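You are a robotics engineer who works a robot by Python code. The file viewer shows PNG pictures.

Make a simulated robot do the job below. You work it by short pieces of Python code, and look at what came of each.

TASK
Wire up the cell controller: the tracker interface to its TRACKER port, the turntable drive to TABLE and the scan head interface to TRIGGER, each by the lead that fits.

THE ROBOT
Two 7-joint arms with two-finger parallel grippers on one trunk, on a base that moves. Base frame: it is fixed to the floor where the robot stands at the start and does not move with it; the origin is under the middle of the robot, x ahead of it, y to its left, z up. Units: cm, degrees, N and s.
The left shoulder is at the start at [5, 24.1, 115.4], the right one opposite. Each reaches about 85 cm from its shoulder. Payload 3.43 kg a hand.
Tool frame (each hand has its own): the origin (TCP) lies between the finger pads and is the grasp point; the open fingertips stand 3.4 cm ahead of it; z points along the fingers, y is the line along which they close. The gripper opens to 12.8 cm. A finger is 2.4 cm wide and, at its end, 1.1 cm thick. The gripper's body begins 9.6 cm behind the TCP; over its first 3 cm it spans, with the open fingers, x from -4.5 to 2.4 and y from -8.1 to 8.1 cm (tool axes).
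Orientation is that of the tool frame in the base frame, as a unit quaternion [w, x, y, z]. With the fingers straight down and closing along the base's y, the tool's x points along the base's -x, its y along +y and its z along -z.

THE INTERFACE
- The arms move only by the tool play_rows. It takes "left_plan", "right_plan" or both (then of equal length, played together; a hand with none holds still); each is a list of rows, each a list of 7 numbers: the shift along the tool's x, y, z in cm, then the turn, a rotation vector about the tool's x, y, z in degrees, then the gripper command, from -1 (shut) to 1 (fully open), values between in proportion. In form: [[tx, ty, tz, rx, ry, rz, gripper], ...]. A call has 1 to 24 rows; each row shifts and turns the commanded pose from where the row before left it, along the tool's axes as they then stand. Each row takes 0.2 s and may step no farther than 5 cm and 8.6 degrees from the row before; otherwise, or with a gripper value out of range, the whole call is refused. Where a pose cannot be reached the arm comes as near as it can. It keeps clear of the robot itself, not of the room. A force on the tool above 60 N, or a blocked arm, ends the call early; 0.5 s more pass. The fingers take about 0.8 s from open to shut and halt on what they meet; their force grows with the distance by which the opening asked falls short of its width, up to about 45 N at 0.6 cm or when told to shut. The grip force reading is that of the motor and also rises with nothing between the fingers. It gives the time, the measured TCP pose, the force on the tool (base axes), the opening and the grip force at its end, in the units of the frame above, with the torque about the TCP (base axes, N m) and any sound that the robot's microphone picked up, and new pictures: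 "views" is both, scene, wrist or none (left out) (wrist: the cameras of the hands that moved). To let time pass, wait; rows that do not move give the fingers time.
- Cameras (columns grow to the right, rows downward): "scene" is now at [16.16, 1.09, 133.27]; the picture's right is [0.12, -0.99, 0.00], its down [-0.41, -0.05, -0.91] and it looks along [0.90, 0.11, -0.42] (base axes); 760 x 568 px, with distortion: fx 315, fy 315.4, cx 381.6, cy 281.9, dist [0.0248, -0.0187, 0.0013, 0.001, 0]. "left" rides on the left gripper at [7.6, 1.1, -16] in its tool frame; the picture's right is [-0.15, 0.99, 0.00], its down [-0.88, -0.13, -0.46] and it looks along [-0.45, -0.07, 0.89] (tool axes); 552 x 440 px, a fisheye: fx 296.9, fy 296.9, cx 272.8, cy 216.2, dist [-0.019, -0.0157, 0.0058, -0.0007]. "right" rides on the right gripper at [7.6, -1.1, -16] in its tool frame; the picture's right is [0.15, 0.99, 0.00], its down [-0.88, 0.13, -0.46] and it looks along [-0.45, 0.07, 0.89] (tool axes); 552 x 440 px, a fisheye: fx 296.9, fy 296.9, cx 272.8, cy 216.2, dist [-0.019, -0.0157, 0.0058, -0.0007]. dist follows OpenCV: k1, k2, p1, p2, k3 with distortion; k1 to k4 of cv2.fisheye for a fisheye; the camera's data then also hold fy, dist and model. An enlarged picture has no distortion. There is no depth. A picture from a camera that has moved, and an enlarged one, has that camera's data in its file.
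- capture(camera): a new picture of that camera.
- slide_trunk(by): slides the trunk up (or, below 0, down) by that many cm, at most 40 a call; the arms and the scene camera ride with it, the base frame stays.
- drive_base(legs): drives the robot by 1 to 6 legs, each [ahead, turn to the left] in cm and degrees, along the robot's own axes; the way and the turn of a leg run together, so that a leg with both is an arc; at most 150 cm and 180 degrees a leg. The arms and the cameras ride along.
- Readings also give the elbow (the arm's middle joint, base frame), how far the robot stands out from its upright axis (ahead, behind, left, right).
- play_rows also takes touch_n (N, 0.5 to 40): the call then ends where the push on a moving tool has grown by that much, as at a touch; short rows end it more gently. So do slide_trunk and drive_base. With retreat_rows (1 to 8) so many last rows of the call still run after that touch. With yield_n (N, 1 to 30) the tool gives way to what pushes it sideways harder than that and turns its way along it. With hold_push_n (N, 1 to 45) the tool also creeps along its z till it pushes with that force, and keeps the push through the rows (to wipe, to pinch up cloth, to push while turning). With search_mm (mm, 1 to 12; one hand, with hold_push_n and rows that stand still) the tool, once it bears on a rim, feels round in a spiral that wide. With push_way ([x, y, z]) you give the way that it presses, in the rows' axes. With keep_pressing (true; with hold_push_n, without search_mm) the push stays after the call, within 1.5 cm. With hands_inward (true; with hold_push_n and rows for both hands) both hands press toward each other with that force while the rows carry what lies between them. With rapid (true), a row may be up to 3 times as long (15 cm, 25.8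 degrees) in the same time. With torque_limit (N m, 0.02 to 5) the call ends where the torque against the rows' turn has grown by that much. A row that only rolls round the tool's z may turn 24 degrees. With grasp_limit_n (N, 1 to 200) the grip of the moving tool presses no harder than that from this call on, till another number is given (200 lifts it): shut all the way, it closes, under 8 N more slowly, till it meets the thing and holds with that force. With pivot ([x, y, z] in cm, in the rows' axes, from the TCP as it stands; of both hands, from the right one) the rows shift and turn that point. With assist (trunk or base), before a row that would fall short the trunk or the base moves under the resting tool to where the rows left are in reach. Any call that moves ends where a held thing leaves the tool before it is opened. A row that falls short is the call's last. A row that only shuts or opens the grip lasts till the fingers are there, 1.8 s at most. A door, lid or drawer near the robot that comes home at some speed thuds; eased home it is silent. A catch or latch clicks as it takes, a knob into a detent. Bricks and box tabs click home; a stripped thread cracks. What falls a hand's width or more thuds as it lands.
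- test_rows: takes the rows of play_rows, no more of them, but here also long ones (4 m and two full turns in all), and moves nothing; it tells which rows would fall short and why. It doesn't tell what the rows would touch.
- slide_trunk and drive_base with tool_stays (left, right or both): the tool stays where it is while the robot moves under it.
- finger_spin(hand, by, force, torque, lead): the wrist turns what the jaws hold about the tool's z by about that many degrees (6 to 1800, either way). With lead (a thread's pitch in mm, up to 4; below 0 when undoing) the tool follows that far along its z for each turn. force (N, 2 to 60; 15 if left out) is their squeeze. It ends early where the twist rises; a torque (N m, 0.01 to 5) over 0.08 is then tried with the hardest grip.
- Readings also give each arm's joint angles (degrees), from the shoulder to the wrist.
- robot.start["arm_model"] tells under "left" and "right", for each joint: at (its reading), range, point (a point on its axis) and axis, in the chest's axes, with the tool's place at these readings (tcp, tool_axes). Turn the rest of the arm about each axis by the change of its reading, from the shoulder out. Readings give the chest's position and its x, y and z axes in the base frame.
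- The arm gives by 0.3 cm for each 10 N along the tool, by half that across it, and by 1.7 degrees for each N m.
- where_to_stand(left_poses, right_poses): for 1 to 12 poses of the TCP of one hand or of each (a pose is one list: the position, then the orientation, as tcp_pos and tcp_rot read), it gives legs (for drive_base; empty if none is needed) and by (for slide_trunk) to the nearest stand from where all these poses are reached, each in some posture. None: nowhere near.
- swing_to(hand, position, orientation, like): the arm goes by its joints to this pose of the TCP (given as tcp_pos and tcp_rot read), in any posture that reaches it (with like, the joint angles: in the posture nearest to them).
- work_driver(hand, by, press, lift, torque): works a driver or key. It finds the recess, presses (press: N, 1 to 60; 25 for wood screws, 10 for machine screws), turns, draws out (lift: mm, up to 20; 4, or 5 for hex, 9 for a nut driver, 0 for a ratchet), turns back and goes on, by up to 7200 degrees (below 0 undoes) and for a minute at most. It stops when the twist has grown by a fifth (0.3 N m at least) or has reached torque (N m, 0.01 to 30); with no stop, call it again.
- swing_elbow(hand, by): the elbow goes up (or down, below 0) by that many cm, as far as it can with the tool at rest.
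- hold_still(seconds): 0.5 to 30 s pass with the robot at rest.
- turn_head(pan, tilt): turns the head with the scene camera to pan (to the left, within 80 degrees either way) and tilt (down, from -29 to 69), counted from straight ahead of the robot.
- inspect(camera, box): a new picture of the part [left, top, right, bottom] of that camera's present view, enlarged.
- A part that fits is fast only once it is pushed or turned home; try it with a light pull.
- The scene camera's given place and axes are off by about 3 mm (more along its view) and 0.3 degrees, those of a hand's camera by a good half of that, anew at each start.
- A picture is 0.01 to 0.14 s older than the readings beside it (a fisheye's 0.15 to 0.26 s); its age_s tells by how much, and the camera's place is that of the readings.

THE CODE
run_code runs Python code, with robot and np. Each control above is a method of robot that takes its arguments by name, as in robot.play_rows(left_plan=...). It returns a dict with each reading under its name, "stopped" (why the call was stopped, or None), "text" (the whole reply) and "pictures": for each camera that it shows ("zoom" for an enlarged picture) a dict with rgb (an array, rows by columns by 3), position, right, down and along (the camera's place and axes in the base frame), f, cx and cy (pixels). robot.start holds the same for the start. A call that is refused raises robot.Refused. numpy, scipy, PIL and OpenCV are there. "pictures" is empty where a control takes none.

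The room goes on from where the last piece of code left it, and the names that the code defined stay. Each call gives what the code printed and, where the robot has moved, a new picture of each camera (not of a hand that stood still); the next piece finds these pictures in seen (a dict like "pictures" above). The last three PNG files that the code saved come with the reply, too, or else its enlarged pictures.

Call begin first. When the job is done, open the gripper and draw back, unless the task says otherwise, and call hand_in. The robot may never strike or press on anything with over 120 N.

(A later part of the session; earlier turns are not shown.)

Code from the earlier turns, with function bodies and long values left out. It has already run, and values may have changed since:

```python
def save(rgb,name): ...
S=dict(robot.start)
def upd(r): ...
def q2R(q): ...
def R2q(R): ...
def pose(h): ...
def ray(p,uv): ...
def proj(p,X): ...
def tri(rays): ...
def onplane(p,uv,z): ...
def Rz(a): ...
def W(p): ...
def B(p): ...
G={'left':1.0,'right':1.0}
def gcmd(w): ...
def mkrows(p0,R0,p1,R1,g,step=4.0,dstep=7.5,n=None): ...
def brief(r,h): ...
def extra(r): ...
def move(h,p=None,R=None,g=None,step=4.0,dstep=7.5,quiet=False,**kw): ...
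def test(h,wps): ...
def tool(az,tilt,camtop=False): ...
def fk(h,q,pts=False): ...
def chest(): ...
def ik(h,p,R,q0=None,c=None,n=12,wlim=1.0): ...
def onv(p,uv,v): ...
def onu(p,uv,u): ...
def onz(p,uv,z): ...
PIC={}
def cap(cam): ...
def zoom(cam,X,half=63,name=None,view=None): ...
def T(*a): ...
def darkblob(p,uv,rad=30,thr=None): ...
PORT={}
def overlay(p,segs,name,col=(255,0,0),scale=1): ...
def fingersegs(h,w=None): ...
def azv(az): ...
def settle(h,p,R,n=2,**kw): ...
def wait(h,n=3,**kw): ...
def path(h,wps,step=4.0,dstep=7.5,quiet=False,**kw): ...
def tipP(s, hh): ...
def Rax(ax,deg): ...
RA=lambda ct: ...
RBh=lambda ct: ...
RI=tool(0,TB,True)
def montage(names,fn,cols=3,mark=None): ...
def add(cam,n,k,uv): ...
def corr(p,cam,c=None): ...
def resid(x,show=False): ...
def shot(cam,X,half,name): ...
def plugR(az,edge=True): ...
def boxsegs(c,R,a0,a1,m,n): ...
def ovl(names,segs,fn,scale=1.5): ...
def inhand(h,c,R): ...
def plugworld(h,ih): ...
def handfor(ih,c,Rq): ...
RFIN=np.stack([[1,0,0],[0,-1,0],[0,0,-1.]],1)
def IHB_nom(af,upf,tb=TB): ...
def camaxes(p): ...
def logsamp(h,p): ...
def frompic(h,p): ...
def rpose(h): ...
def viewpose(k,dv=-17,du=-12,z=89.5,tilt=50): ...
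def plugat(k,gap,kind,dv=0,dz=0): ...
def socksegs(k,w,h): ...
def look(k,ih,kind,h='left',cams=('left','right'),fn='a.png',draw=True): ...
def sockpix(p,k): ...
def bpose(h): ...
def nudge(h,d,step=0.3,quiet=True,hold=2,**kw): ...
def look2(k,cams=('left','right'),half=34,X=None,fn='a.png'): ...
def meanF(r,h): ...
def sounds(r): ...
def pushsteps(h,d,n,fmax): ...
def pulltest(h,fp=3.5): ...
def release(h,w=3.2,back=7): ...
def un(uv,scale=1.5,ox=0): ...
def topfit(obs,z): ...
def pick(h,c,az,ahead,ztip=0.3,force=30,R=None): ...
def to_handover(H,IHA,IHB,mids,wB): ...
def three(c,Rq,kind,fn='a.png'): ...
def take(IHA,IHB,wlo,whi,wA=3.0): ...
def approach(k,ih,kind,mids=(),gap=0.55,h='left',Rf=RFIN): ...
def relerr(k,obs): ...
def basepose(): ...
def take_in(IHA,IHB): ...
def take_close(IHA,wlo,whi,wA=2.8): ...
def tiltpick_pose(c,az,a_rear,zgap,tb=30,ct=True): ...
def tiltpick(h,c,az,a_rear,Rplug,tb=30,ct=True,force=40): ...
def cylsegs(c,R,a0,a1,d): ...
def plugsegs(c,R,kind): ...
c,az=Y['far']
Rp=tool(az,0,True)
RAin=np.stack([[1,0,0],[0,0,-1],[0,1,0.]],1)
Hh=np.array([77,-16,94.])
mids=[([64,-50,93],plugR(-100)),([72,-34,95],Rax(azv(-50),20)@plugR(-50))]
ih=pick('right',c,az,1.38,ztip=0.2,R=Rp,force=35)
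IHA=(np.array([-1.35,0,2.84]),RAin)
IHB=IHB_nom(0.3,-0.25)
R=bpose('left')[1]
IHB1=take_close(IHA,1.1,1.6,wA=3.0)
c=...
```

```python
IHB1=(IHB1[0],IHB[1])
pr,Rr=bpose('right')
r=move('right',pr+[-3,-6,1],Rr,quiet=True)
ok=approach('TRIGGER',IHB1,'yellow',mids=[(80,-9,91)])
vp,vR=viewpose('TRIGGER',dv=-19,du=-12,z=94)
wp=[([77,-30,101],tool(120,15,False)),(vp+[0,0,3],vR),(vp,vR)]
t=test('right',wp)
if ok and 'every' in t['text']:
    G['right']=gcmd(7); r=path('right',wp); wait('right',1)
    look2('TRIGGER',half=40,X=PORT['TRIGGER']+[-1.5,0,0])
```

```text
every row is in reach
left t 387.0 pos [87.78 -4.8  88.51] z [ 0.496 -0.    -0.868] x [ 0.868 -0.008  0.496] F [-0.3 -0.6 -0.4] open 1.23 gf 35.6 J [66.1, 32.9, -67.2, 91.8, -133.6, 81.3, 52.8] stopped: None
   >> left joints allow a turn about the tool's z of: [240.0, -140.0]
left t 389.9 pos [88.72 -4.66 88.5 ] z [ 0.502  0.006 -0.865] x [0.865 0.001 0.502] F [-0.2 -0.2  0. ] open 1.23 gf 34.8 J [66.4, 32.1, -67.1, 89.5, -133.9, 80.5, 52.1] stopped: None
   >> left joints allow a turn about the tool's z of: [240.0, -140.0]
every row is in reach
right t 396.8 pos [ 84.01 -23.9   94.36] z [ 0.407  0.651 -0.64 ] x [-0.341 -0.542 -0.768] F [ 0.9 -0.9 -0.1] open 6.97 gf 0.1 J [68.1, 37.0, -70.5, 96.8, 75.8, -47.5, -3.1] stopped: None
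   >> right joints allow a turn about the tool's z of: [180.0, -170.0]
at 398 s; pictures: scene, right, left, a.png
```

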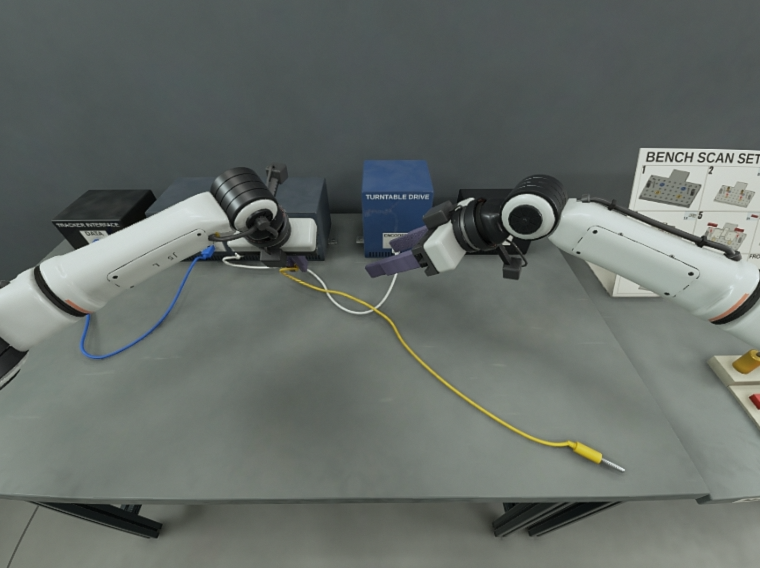

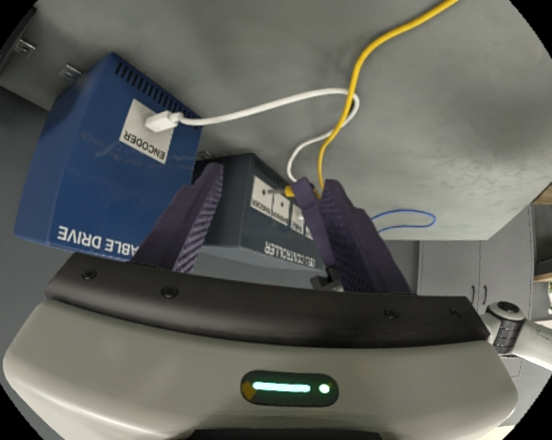

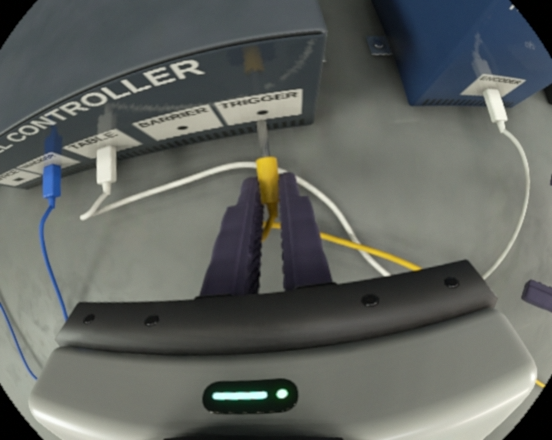

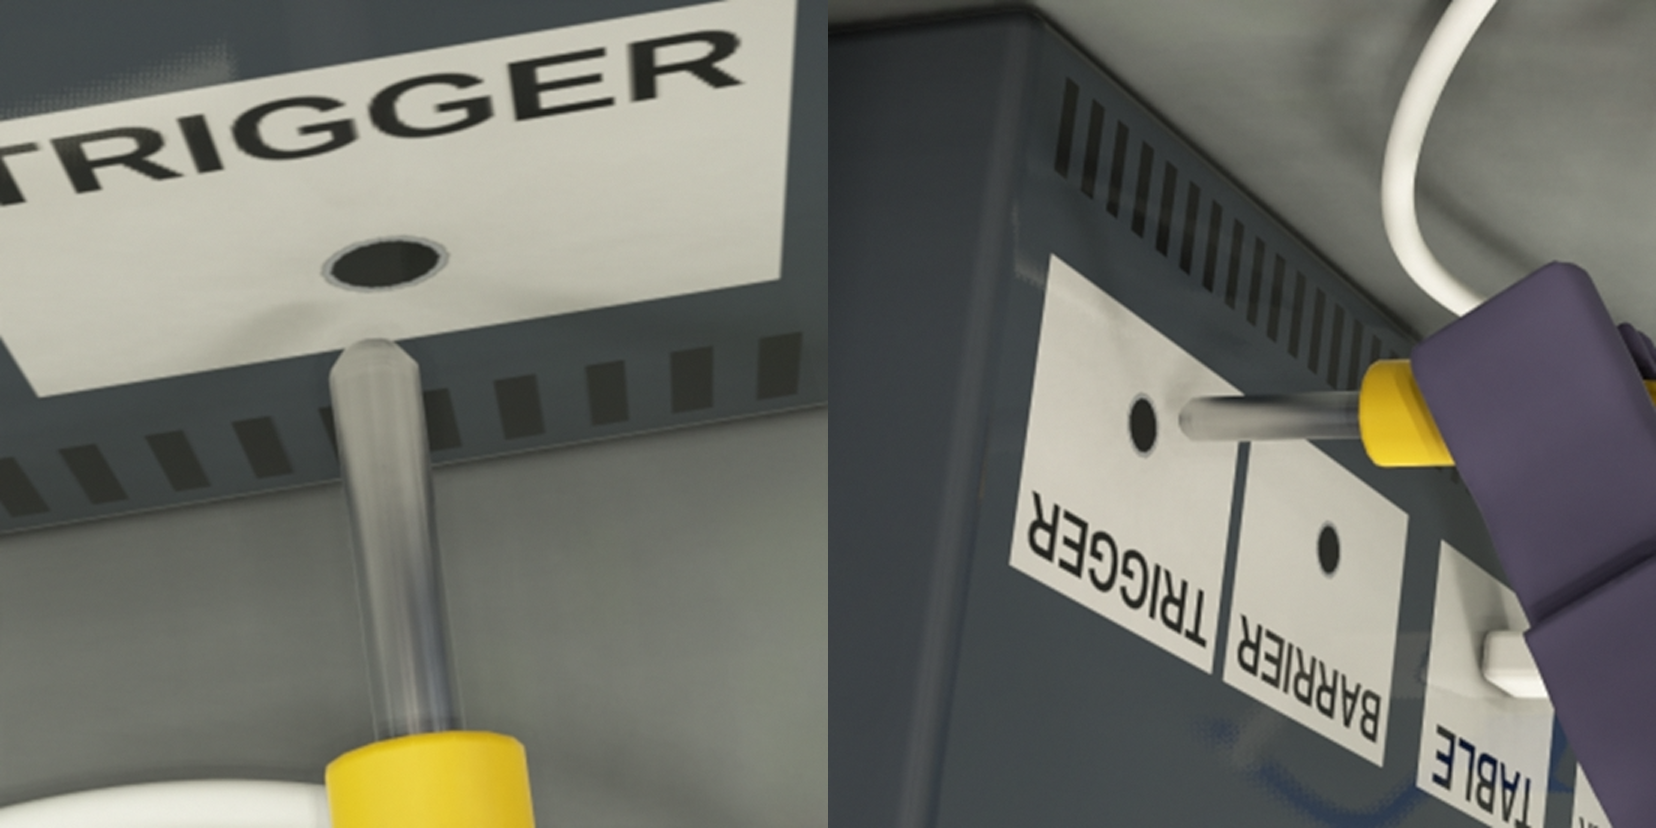

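```python
def pindir(obs):
    # each obs: (cam, ox, base px, tip px); the axis is the line common to the two view planes
    ns=[]
    for cam,ox,a,b in obs:
        p=PIC['v_'+cam]; ns.append(np.cross(ray(p,un(a,ox=ox))[1],ray(p,un(b,ox=ox))[1]))
    d=B(np.cross(*ns)); d=d/np.linalg.norm(d); return d*np.sign(d[0])
e,res=relerr('TRIGGER',[('left',0,(385,263),(0,0,0),(371,346),(0,0,0)),('right',828,(1143,425),(0,0,0),(1185,419),(0,0,0))]); print(e,res)
d=pindir([('left',0,(420,735),(374,375)),('right',828,(1360,414),(1200,418.5))]); print(d,np.degrees(d[1:]))
nudge('left',[-e[0]-0.2,-e[1],-e[2]]); look2('TRIGGER',half=40,X=PORT['TRIGGER']+[-1.5,0,0])
```

```text
[-0.531  0.18  -0.122] [0.011, 0.011]
[ 1.     0.003 -0.015] [ 0.189 -0.847]
at 399 s; pictures: scene, left, a.png
```

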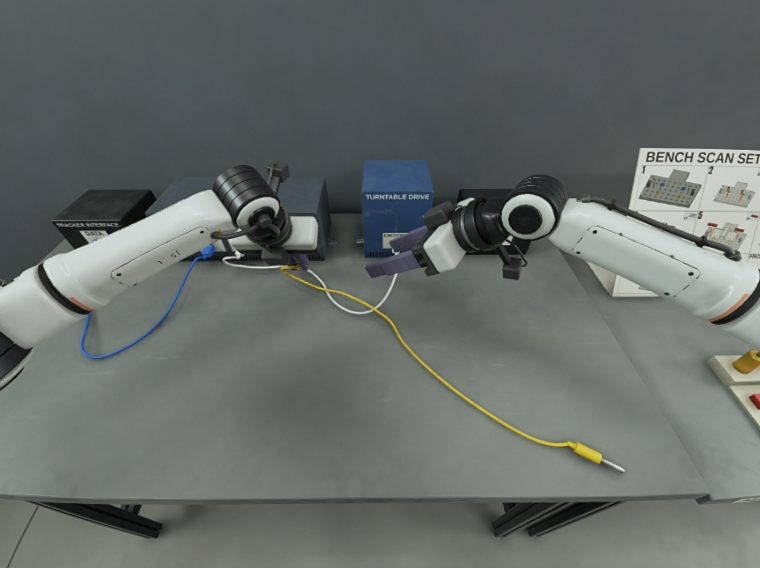

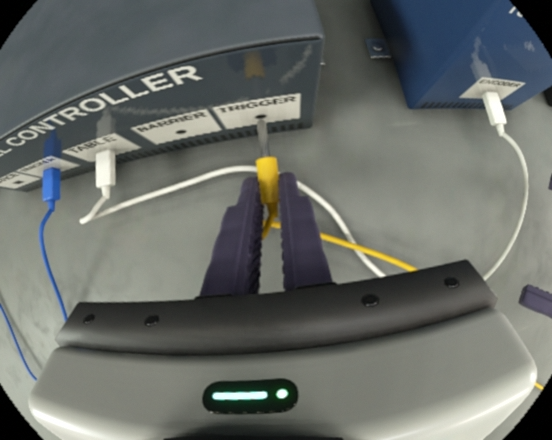

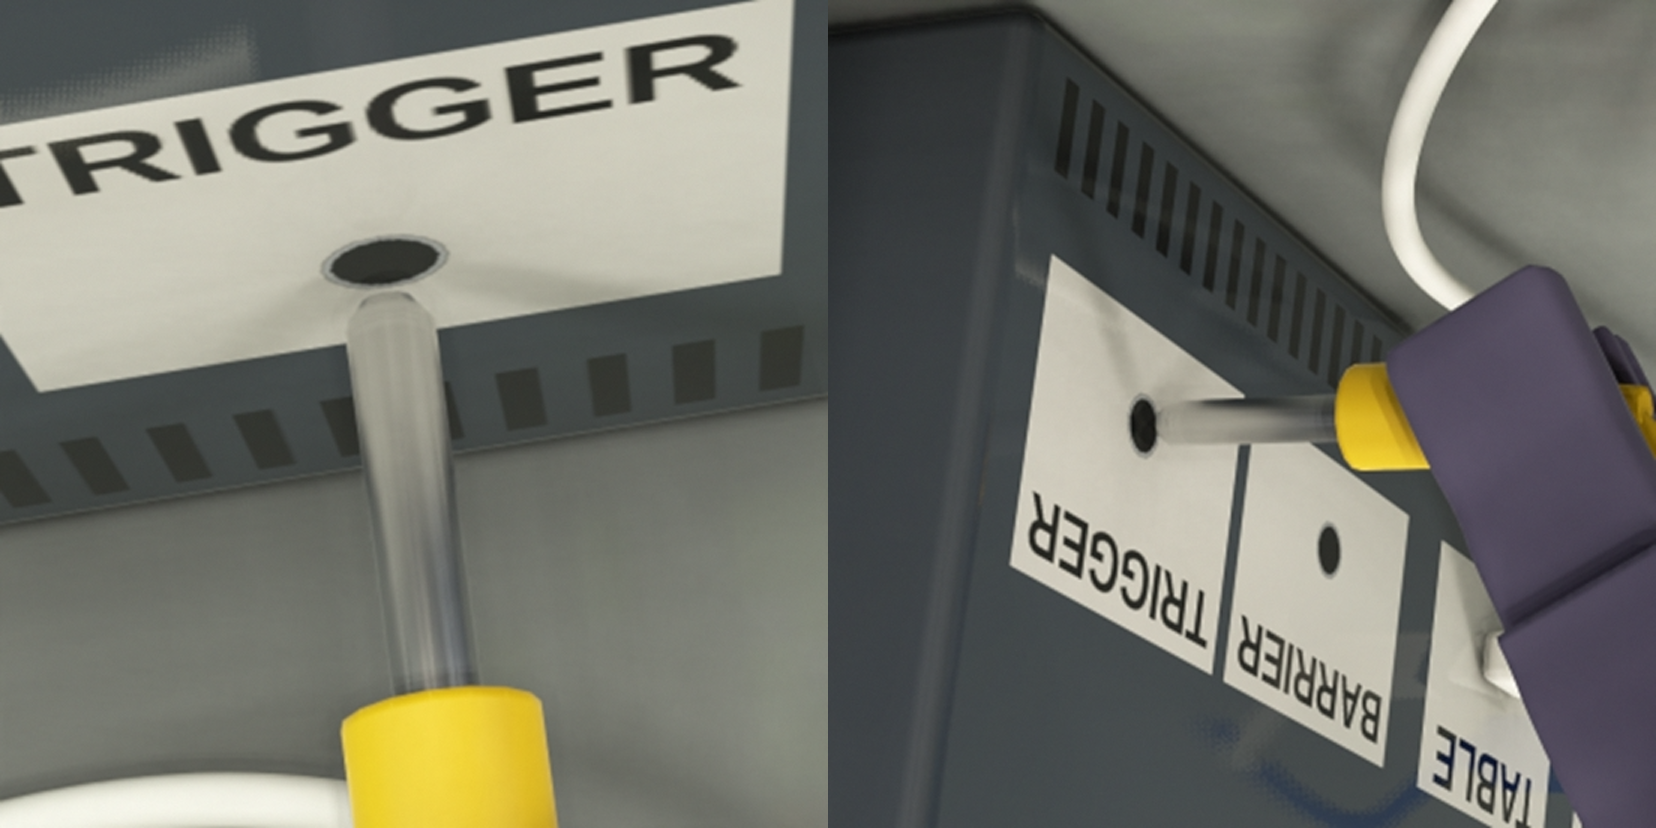

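```python
e,res=relerr('TRIGGER',[('left',0,(384,261),(0,0,0),(387,300),(0,0,0)),('right',828,(1144,426),(0,0,0),(1160,423),(0,0,0))]); print(e,res)
u0=bpose('left')[0]
nudge('left',[0.1,-e[1],-e[2]],hold=1)
r=nudge('left',[3.1,0,0],step=0.14,quiet=False,hold=1,touch_n=6); d=bpose('left')[0]-u0; print(d,sounds(r))
if d[0]+e[0]>1.5: r=pushsteps('left',[0.15,0,0],16,18)
look2('TRIGGER',half=40,X=PORT['TRIGGER']+[-1.5,0,0])
```

```text
[-0.25   0.011 -0.041] [0.011, 0.011]
left t 403.2 pos [91.03 -4.89 88.68] z [ 0.497  0.008 -0.868] x [0.868 0.004 0.497] F [-1.9  0.3  0.2] open 1.23 gf 35.2 J [68.6, 28.8, -67.7, 82.3, -132.8, 78.9, 49.3] stopped: stopped in row 17 (left hand): the force on the tool changed by as much as was asked; the commanded pose now lies on the row's line, as far along as the tool got
   >> left joints allow a turn about the tool's z of: [230.0, -140.0]
   >> stopped in row 17 (left hand): the force on the tool changed by as much as was asked; the commanded pose now lies on the row's line, as far along as the tool got
[ 1.98  -0.084  0.015] []
0 [91.05 -4.88 88.66] F [-3.2  1.8  0.1] open 1.23 [] None
1 [91.13 -4.86 88.72] F [-6.6  2.3 -0. ] open 1.23 [] None
2 [91.16 -4.93 88.76] F [-9.1  1.3  0.3] open 1.23 [] None
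3 [91.16 -4.87 88.7 ] F [-11.4   2.1  -0.4] open 1.23 [] None
4 [91.24 -4.9  88.72] F [-13.6   2.8  -0. ] open 1.23 [] None
5 [91.26 -4.87 88.72] F [-15.1   2.4   0. ] open 1.23 [] None
6 [91.61 -4.87 88.82] F [-12.7   2.6   0.1] open 1.23 [] None
7 [91.85 -4.97 88.69] F [-11.7   2.9   0.2] open 1.23 [] None
8 [91.94 -4.92 88.66] F [-12.    2.9  -0.2] open 1.23 [] None
9 [92.06 -4.92 88.74] F [-12.    2.6   0.1] open 1.23 [] None
10 [92.24 -4.9  88.7 ] F [-12.    2.1   0.2] open 1.23 ['heard: snap'] None
11 [92.28 -4.91 88.7 ] F [-16.2   3.7   1.4] open 1.23 [] None
12 [92.32 -4.94 88.71] F [-18.    3.3   1.4] open 1.23 [] None
13 [92.26 -4.92 88.74] F [-21.3   2.9   0.7] open 1.23 [] None
at 416 s; pictures: scene, left, a.png
```

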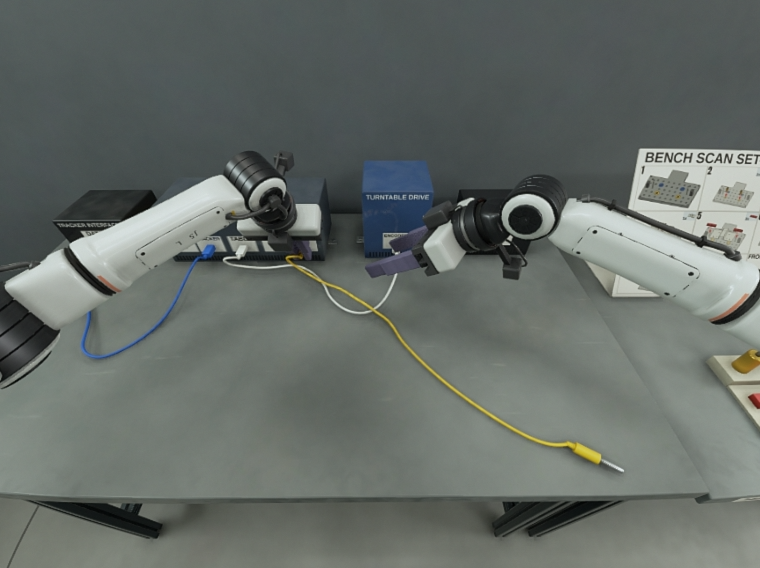

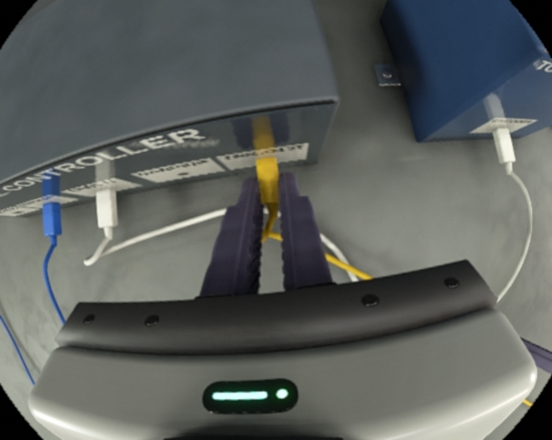

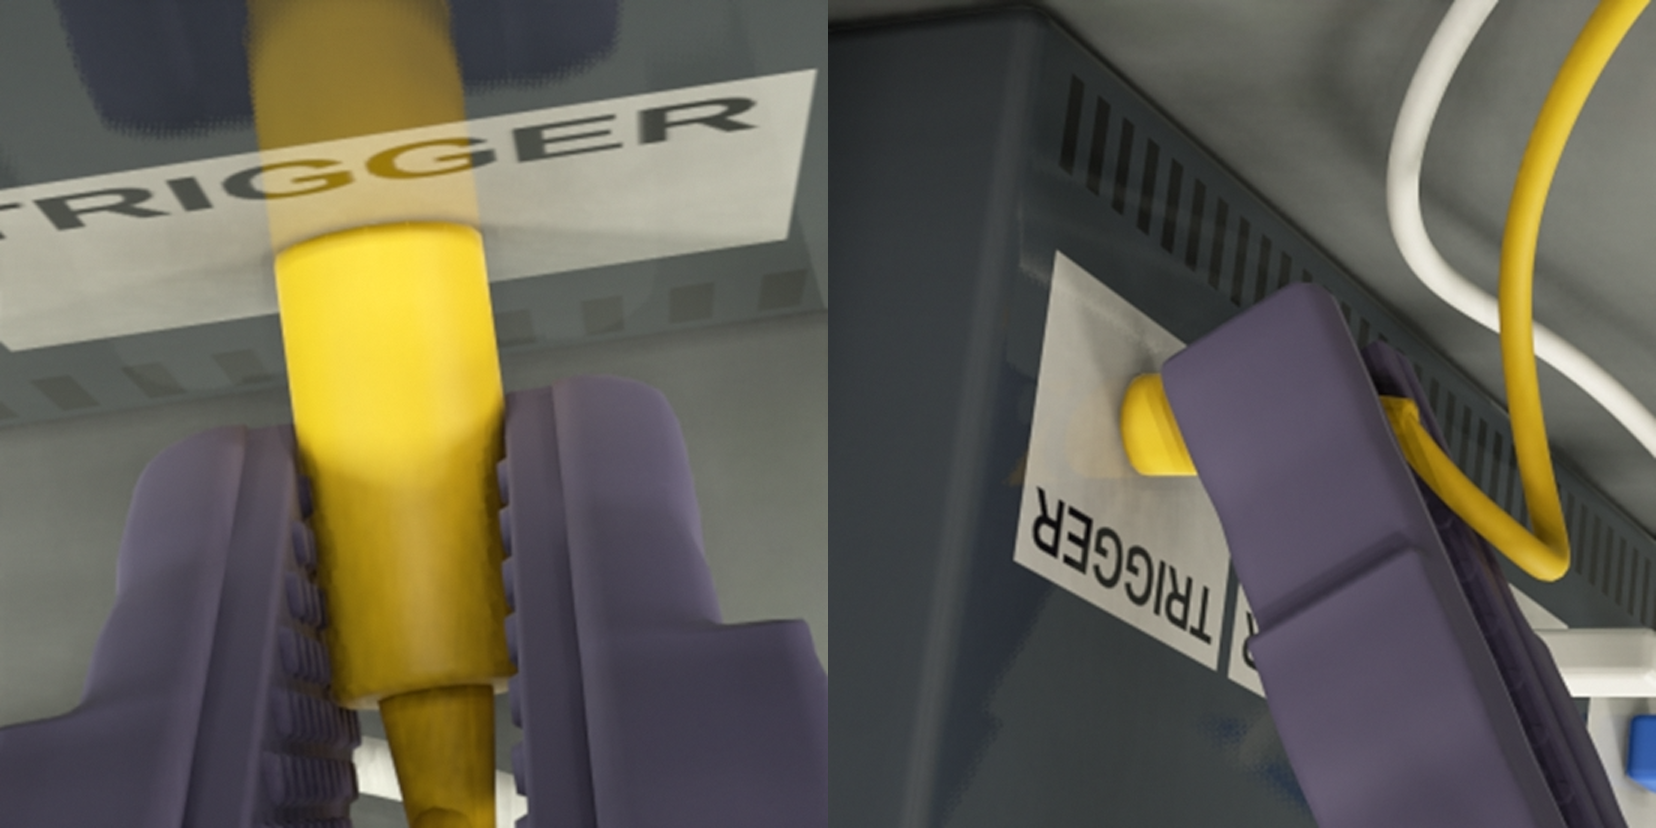

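```python
pulltest('left',2.8)
release('left')
look2('TRIGGER',half=46,X=PORT['TRIGGER']+[-1.5,0,0],fn='b.png')
r=move('left',[77,0,102],RI)
r=upd(robot.turn_head(pan=-20,tilt=50))
g=np.array([56.3,-49.5,82.75])
pr,Rr=bpose('right')
wp=[(pr+[-5,-3,5],Rr),([66,-42,98],tool(60,5)),([57,-48,93],tool(-122,30,True))]
t=test('right',wp)
if 'every' in t['text']: G['right']=gcmd(3.4); r=path('right',wp); wait('right',1)
shot('scene',g,55,'s1'); shot('right',g,50,'s2'); ovl(['s1','s2'],[],'a.png')
```

```text
0 -0.35 [92.22 -4.96 88.73] F [-14.7   3.    0.4] []
1 -0.35 [92.27 -4.91 88.67] F [-5.1  2.5  0.4] []
2 -0.21 [92.27 -4.91 88.67] F [-2.3  2.   0.1] []
3 -0.14 [92.24 -4.9  88.63] F [ 1.8  1.3 -0.2] []
4 -0.05 [92.32 -4.94 88.71] F [4.1 0.5 0.1] []
relaxed [-2.8  1.9  0.2] [92.22 -4.85 88.67] []
3.23 []
left t 425.5 pos [88.85 -4.94 94.91] z [ 0.504  0.002 -0.864] x [0.864 0.005 0.504] F [-0.3 -0.5 -0.4] open 3.23 gf 0.0 J [72.8, 31.5, -64.8, 90.4, -129.2, 86.9, 51.3] stopped: None
   >> left joints allow a turn about the tool's z of: [230.0, -140.0]
left t 426.8 pos [ 77.1   -0.18 102.11] z [ 0.502 -0.004 -0.865] x [ 0.865 -0.004  0.502] F [ 0.8 -0.2  1. ] open 3.23 gf 0.1 J [74.3, 48.1, -56.2, 119.0, -117.0, 100.5, 59.4] stopped: None
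   >> left joints allow a turn about the tool's z of: [240.0, -120.0]
every row is in reach
right t 431.2 pos [ 56.89 -48.25  93.21] z [-0.263 -0.427 -0.865] x [-0.458 -0.734  0.502] F [ 0.   0.9 -0.2] open 3.38 gf 0.0 J [97.1, 45.9, -101.8, 123.6, 100.2, -110.2, 19.9] stopped: None
   >> right joints allow a turn about the tool's z of: [150.0, -190.0]
at 432 s; pictures: scene, right, left, b.png, a.png
```

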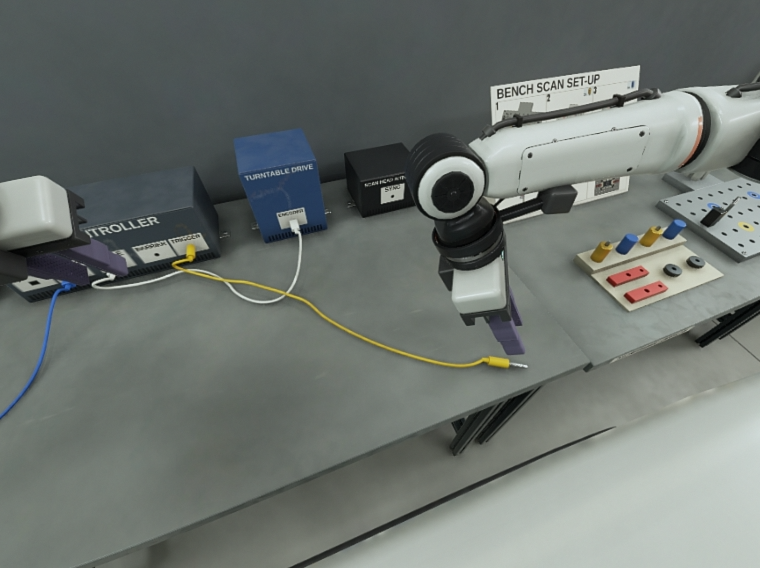

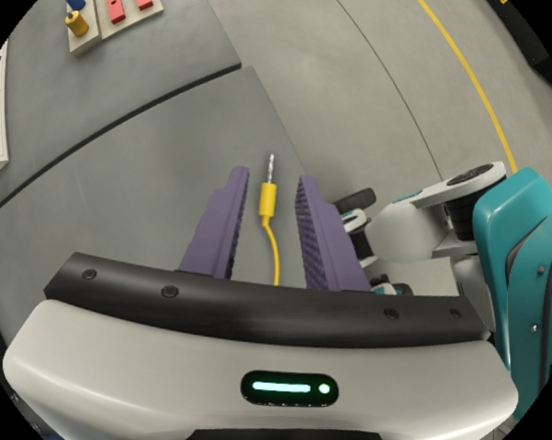

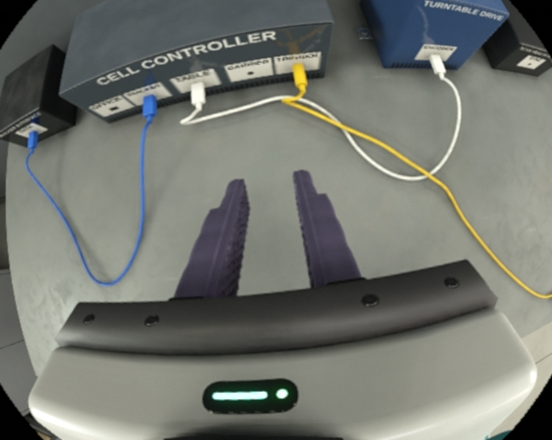

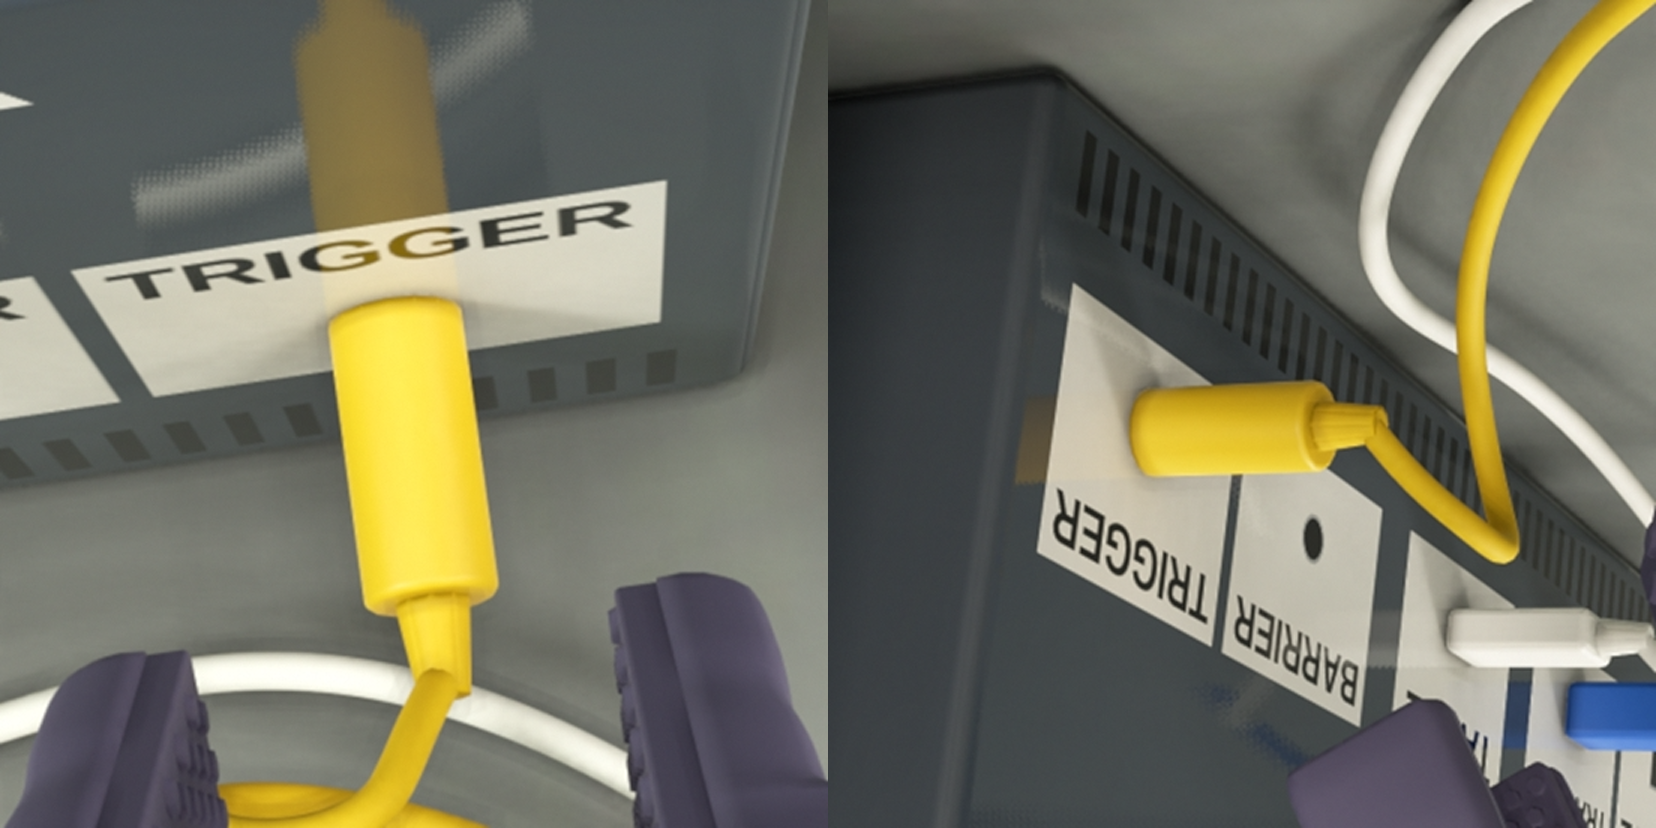

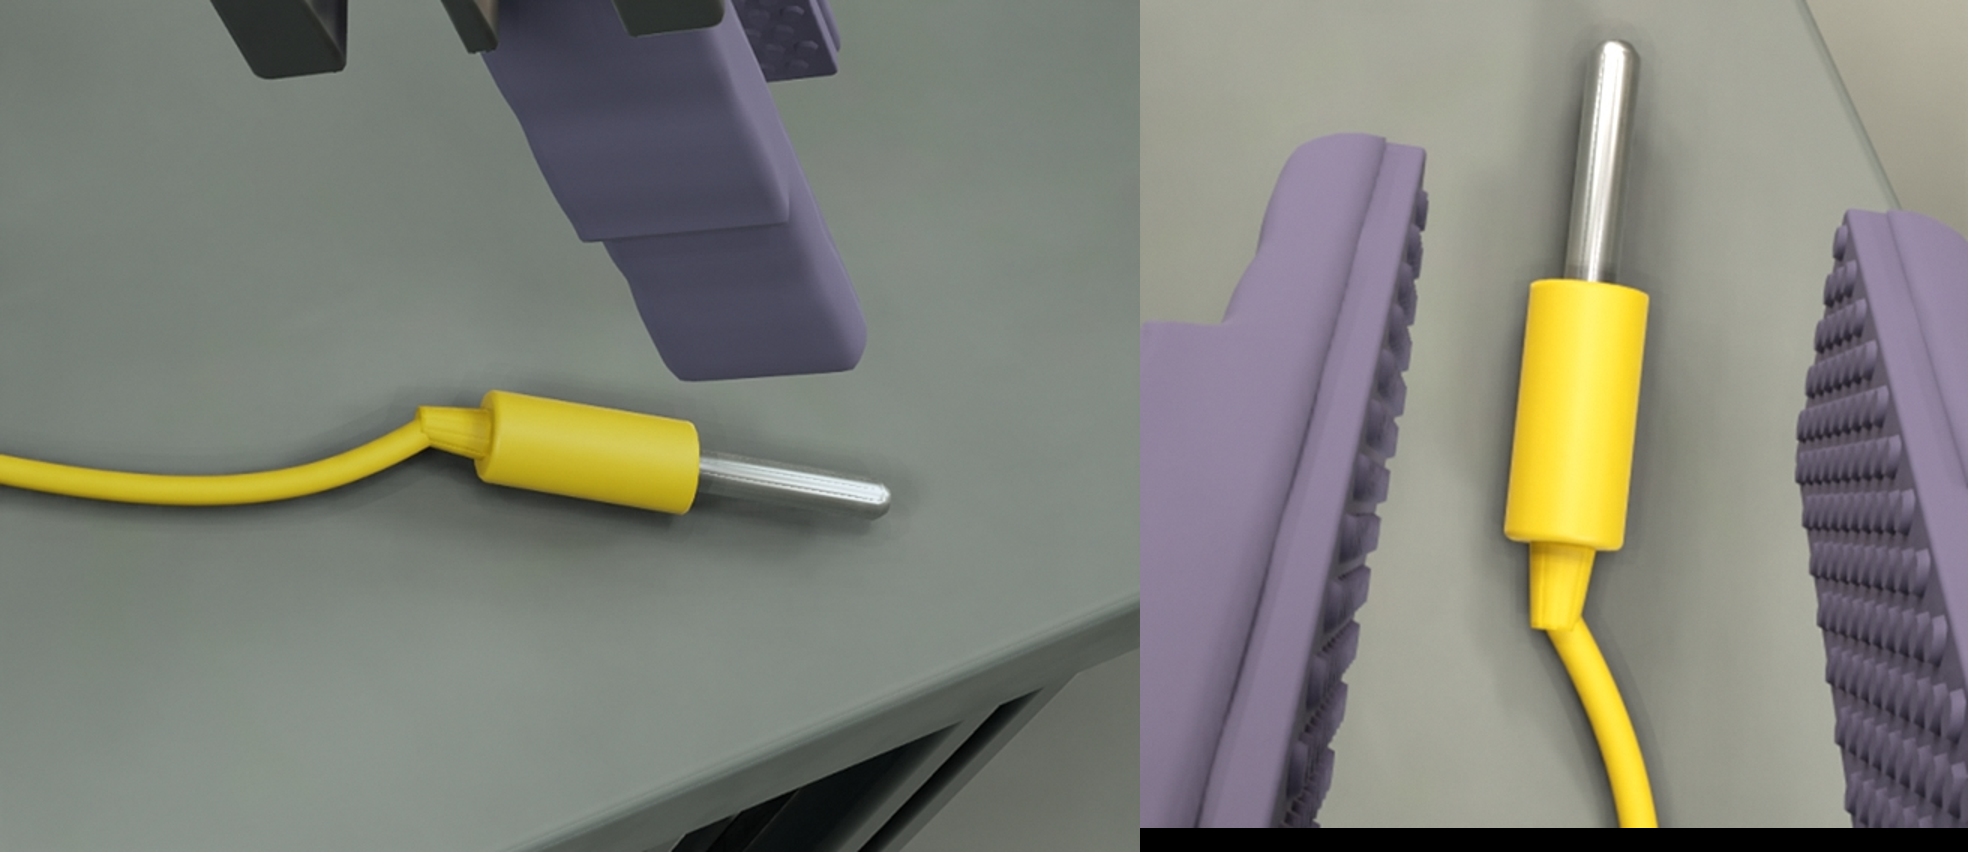

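```python
pts=[(onz(PIC['s1'],un(a),82.73)+onz(PIC['s2'],un(b,ox=1140),82.73))/2 for a,b in zip([(486,436),(690,468),(889,501)],[(1563,545),(1589,285),(1615,42)])]
print(pts,[onz(PIC['s2'],un(b,ox=1140),82.73) for b in [(1563,545),(1615,42)]])
d=pts[2]-pts[0]; c=(pts[0]+pts[1])/2; az=np.degrees(np.arctan2(d[1],d[0])); print(c,az)
pp,Rp=tiltpick_pose(c,az,-1.1,0.12); Rflat=Rz(np.radians(az))@RFIN
ihn=(Rp.T@(c-pp),Rp.T@Rflat)
def way(ih): return [handfor(ih,np.array(p,float),Rz(np.radians(a))@RFIN) for p,a in [((59,-47,87.5),az),((68,-44,89),-85),((77,-44,90),-42),((84,-46,89.5),0)]]
t=test('right',[(pp,Rp)]+way(ihn)+[handfor(ihn,plugat('SYNC',-3.8,'yellow'),RFIN)])
if 'every' in t['text']:
    r=move('right',pp+[0,0,3],Rp,step=1.5,quiet=True)
    _n=nudge
    pp,Rp=tiltpick_pose(c,az,-1.1,0.12); h='right'
    r=move(h,pp+[0,0,1.3],Rp,step=1,quiet=True); wait(h,1)
    r=move(h,pp+[0,0,0.5],Rp,step=0.4,quiet=True,touch_n=3); wait(h,1); print('before touch',(bpose(h)[0]-pp).round(2))
    r=nudge(h,[0,0,-0.9],step=0.1,touch_n=2.5,hold=1); print('touch',(bpose(h)[0]-pp).round(2))
    nudge(h,[0,0,0.08],hold=1)
    G[h]=-1; r=wait(h,1,grasp_limit_n=42); r=wait(h,3); brief(r,h)
    ih=inhand(h,c,Rflat); print(ih)
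    IHR=(np.array([ih[0][0],0,ih[0][2]]),IHB[1])
    nudge(h,[1.5,1.5,4],step=0.8)
    c_,Rq=plugworld(h,IHR); shot('scene',c_+Rq[:,0],55,'s1'); shot('right',c_+Rq[:,0],55,'s2'); ovl(['s1','s2'],plugsegs(c_,Rq,'yellow'),'a.png')
```

```text
[array([ 56.836, -48.081,  82.73 ]), array([ 55.304, -50.723,  82.73 ]), array([ 53.821, -53.23 ,  82.73 ])] [array([ 56.821, -48.104,  82.73 ]), array([ 53.801, -53.253,  82.73 ])]
[ 56.07  -49.402  82.73 ] -120.35399720676699
every row is in reach
before touch [ 0.   -0.07  0.34]
right t 436.8 pos [ 57.07 -47.89  85.58] z [-0.253 -0.435 -0.864] x [-0.435 -0.747  0.503] F [ 0.1 -0.2  0.6] open 3.38 gf 0.2 J [94.3, 41.6, -114.3, 120.6, 91.5, -98.6, 18.8] stopped: stopped in row 7 (right hand): the force on the tool changed by as much as was asked; the commanded pose now lies on the row's line, as far along as the tool got
   >> right joints allow a turn about the tool's z of: [150.0, -190.0]
   >> stopped in row 7 (right hand): the force on the tool changed by as much as was asked; the commanded pose now lies on the row's line, as far along as the tool got
touch [ 0.09 -0.04 -0.06]
right t 438.7 pos [ 57.12 -47.88  85.71] z [-0.254 -0.435 -0.864] x [-0.435 -0.746  0.504] F [-0.3  0.8 -0.2] open 1.25 gf 45.5 J [94.4, 41.5, -114.1, 120.4, 91.6, -98.7, 18.7] stopped: None
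(array([0.095, 0.135, 3.501]), array([[ 0.864, -0.001, -0.504],
       [ 0.001,  1.   , -0.   ],
       [ 0.504, -0.   ,  0.864]]))
at 440 s; pictures: scene, right, a.png
```

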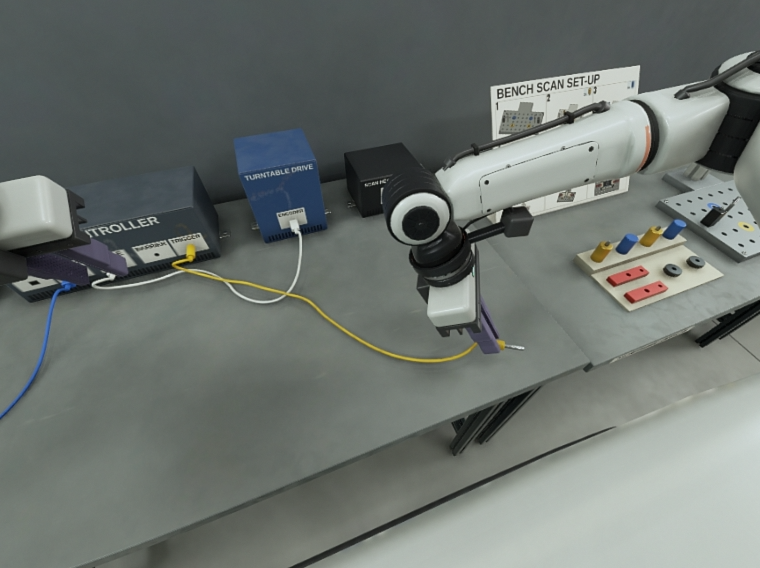

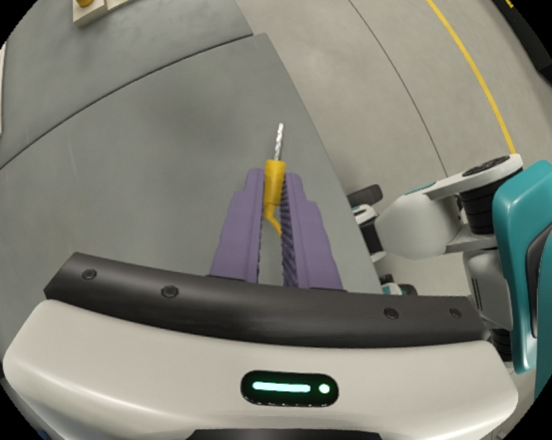

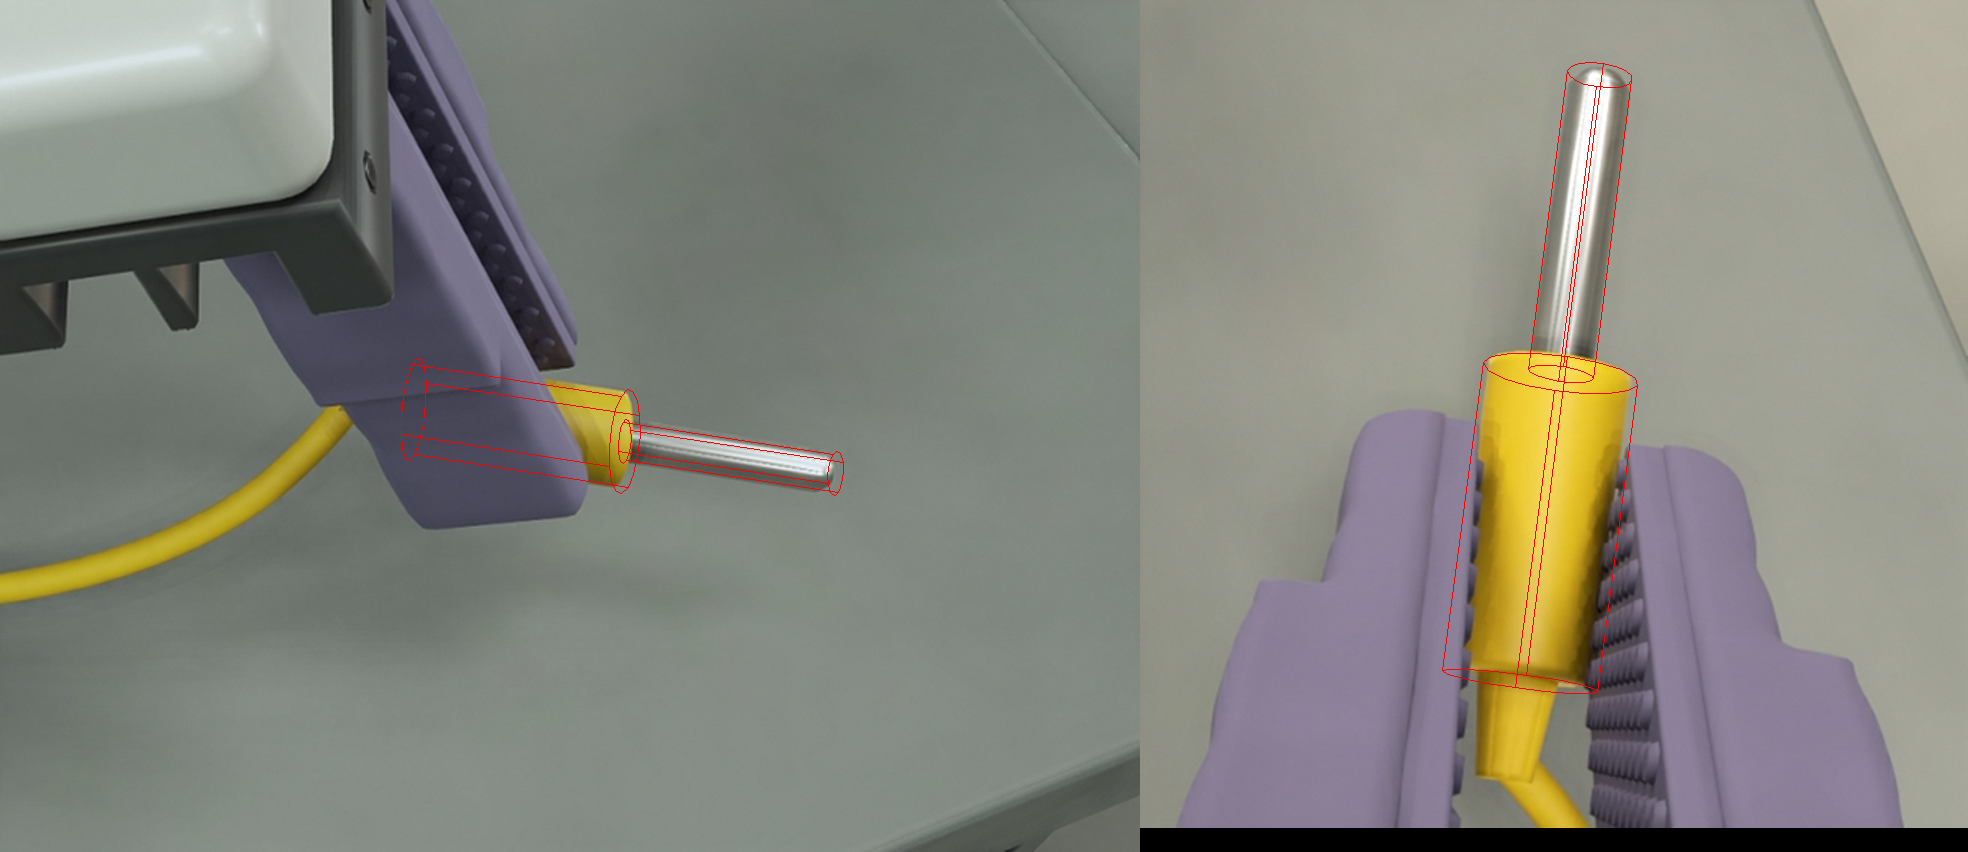

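```python
r=path('right',way(IHR)[1:],step=2,dstep=5)
ok=(not r['stopped']) and approach('SYNC',IHR,'yellow',h='right')
vp=np.array([85,-26,94.]); vR=tool(-60,70,True)
wp=[([80,-16,99],tool(-35,50,True)),(vp,vR)]
t=test('left',wp)
if ok and 'every' in t['text']:
    G['left']=gcmd(5); r=path('left',wp); wait('left',1)
    look2('SYNC',cams=('right','left'),half=40,X=PORT['SYNC']+[-1.5,0,0])
```

```text
right t 446.3 pos [ 82.32 -45.87  92.68] z [ 0.498 -0.    -0.867] x [ 0.867 -0.001  0.498] F [0.1 1.1 0. ] open 1.26 gf 44.9 J [106.4, 50.5, -115.0, 108.4, 68.2, -60.0, -114.6] stopped: None
   >> right joints allow a turn about the tool's z of: [300.0, -60.0]
every row is in reach
right t 447.8 pos [ 90.68 -47.63  89.31] z [ 0.498 -0.001 -0.867] x [ 0.867 -0.002  0.498] F [0.  0.6 0.6] open 1.26 gf 44.3 J [98.4, 41.7, -113.8, 85.2, 73.6, -51.6, -127.4] stopped: None
   >> right joints allow a turn about the tool's z of: [310.0, -40.0]
right t 449.0 pos [ 91.22 -47.76  89.52] z [ 0.496 -0.    -0.868] x [ 0.868 -0.003  0.496] F [-0.5 -0.4  0. ] open 1.26 gf 45.4 J [98.2, 41.2, -113.4, 83.5, 74.7, -51.6, -128.9] stopped: None
   >> right joints allow a turn about the tool's z of: [310.0, -40.0]
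every row is in reach
left t 452.3 pos [ 85.09 -26.01  94.05] z [ 0.472 -0.814 -0.337] x [ 0.173 -0.29   0.941] F [ 0.3  0.8 -0.4] open 5.05 gf 0.0 J [61.4, 32.0, -74.8, 91.9, -105.8, 19.9, -8.5] stopped: None
   >> left joints allow a turn about the tool's z of: [240.0, -220.0]
at 453 s; pictures: scene, right, left, a.png
```

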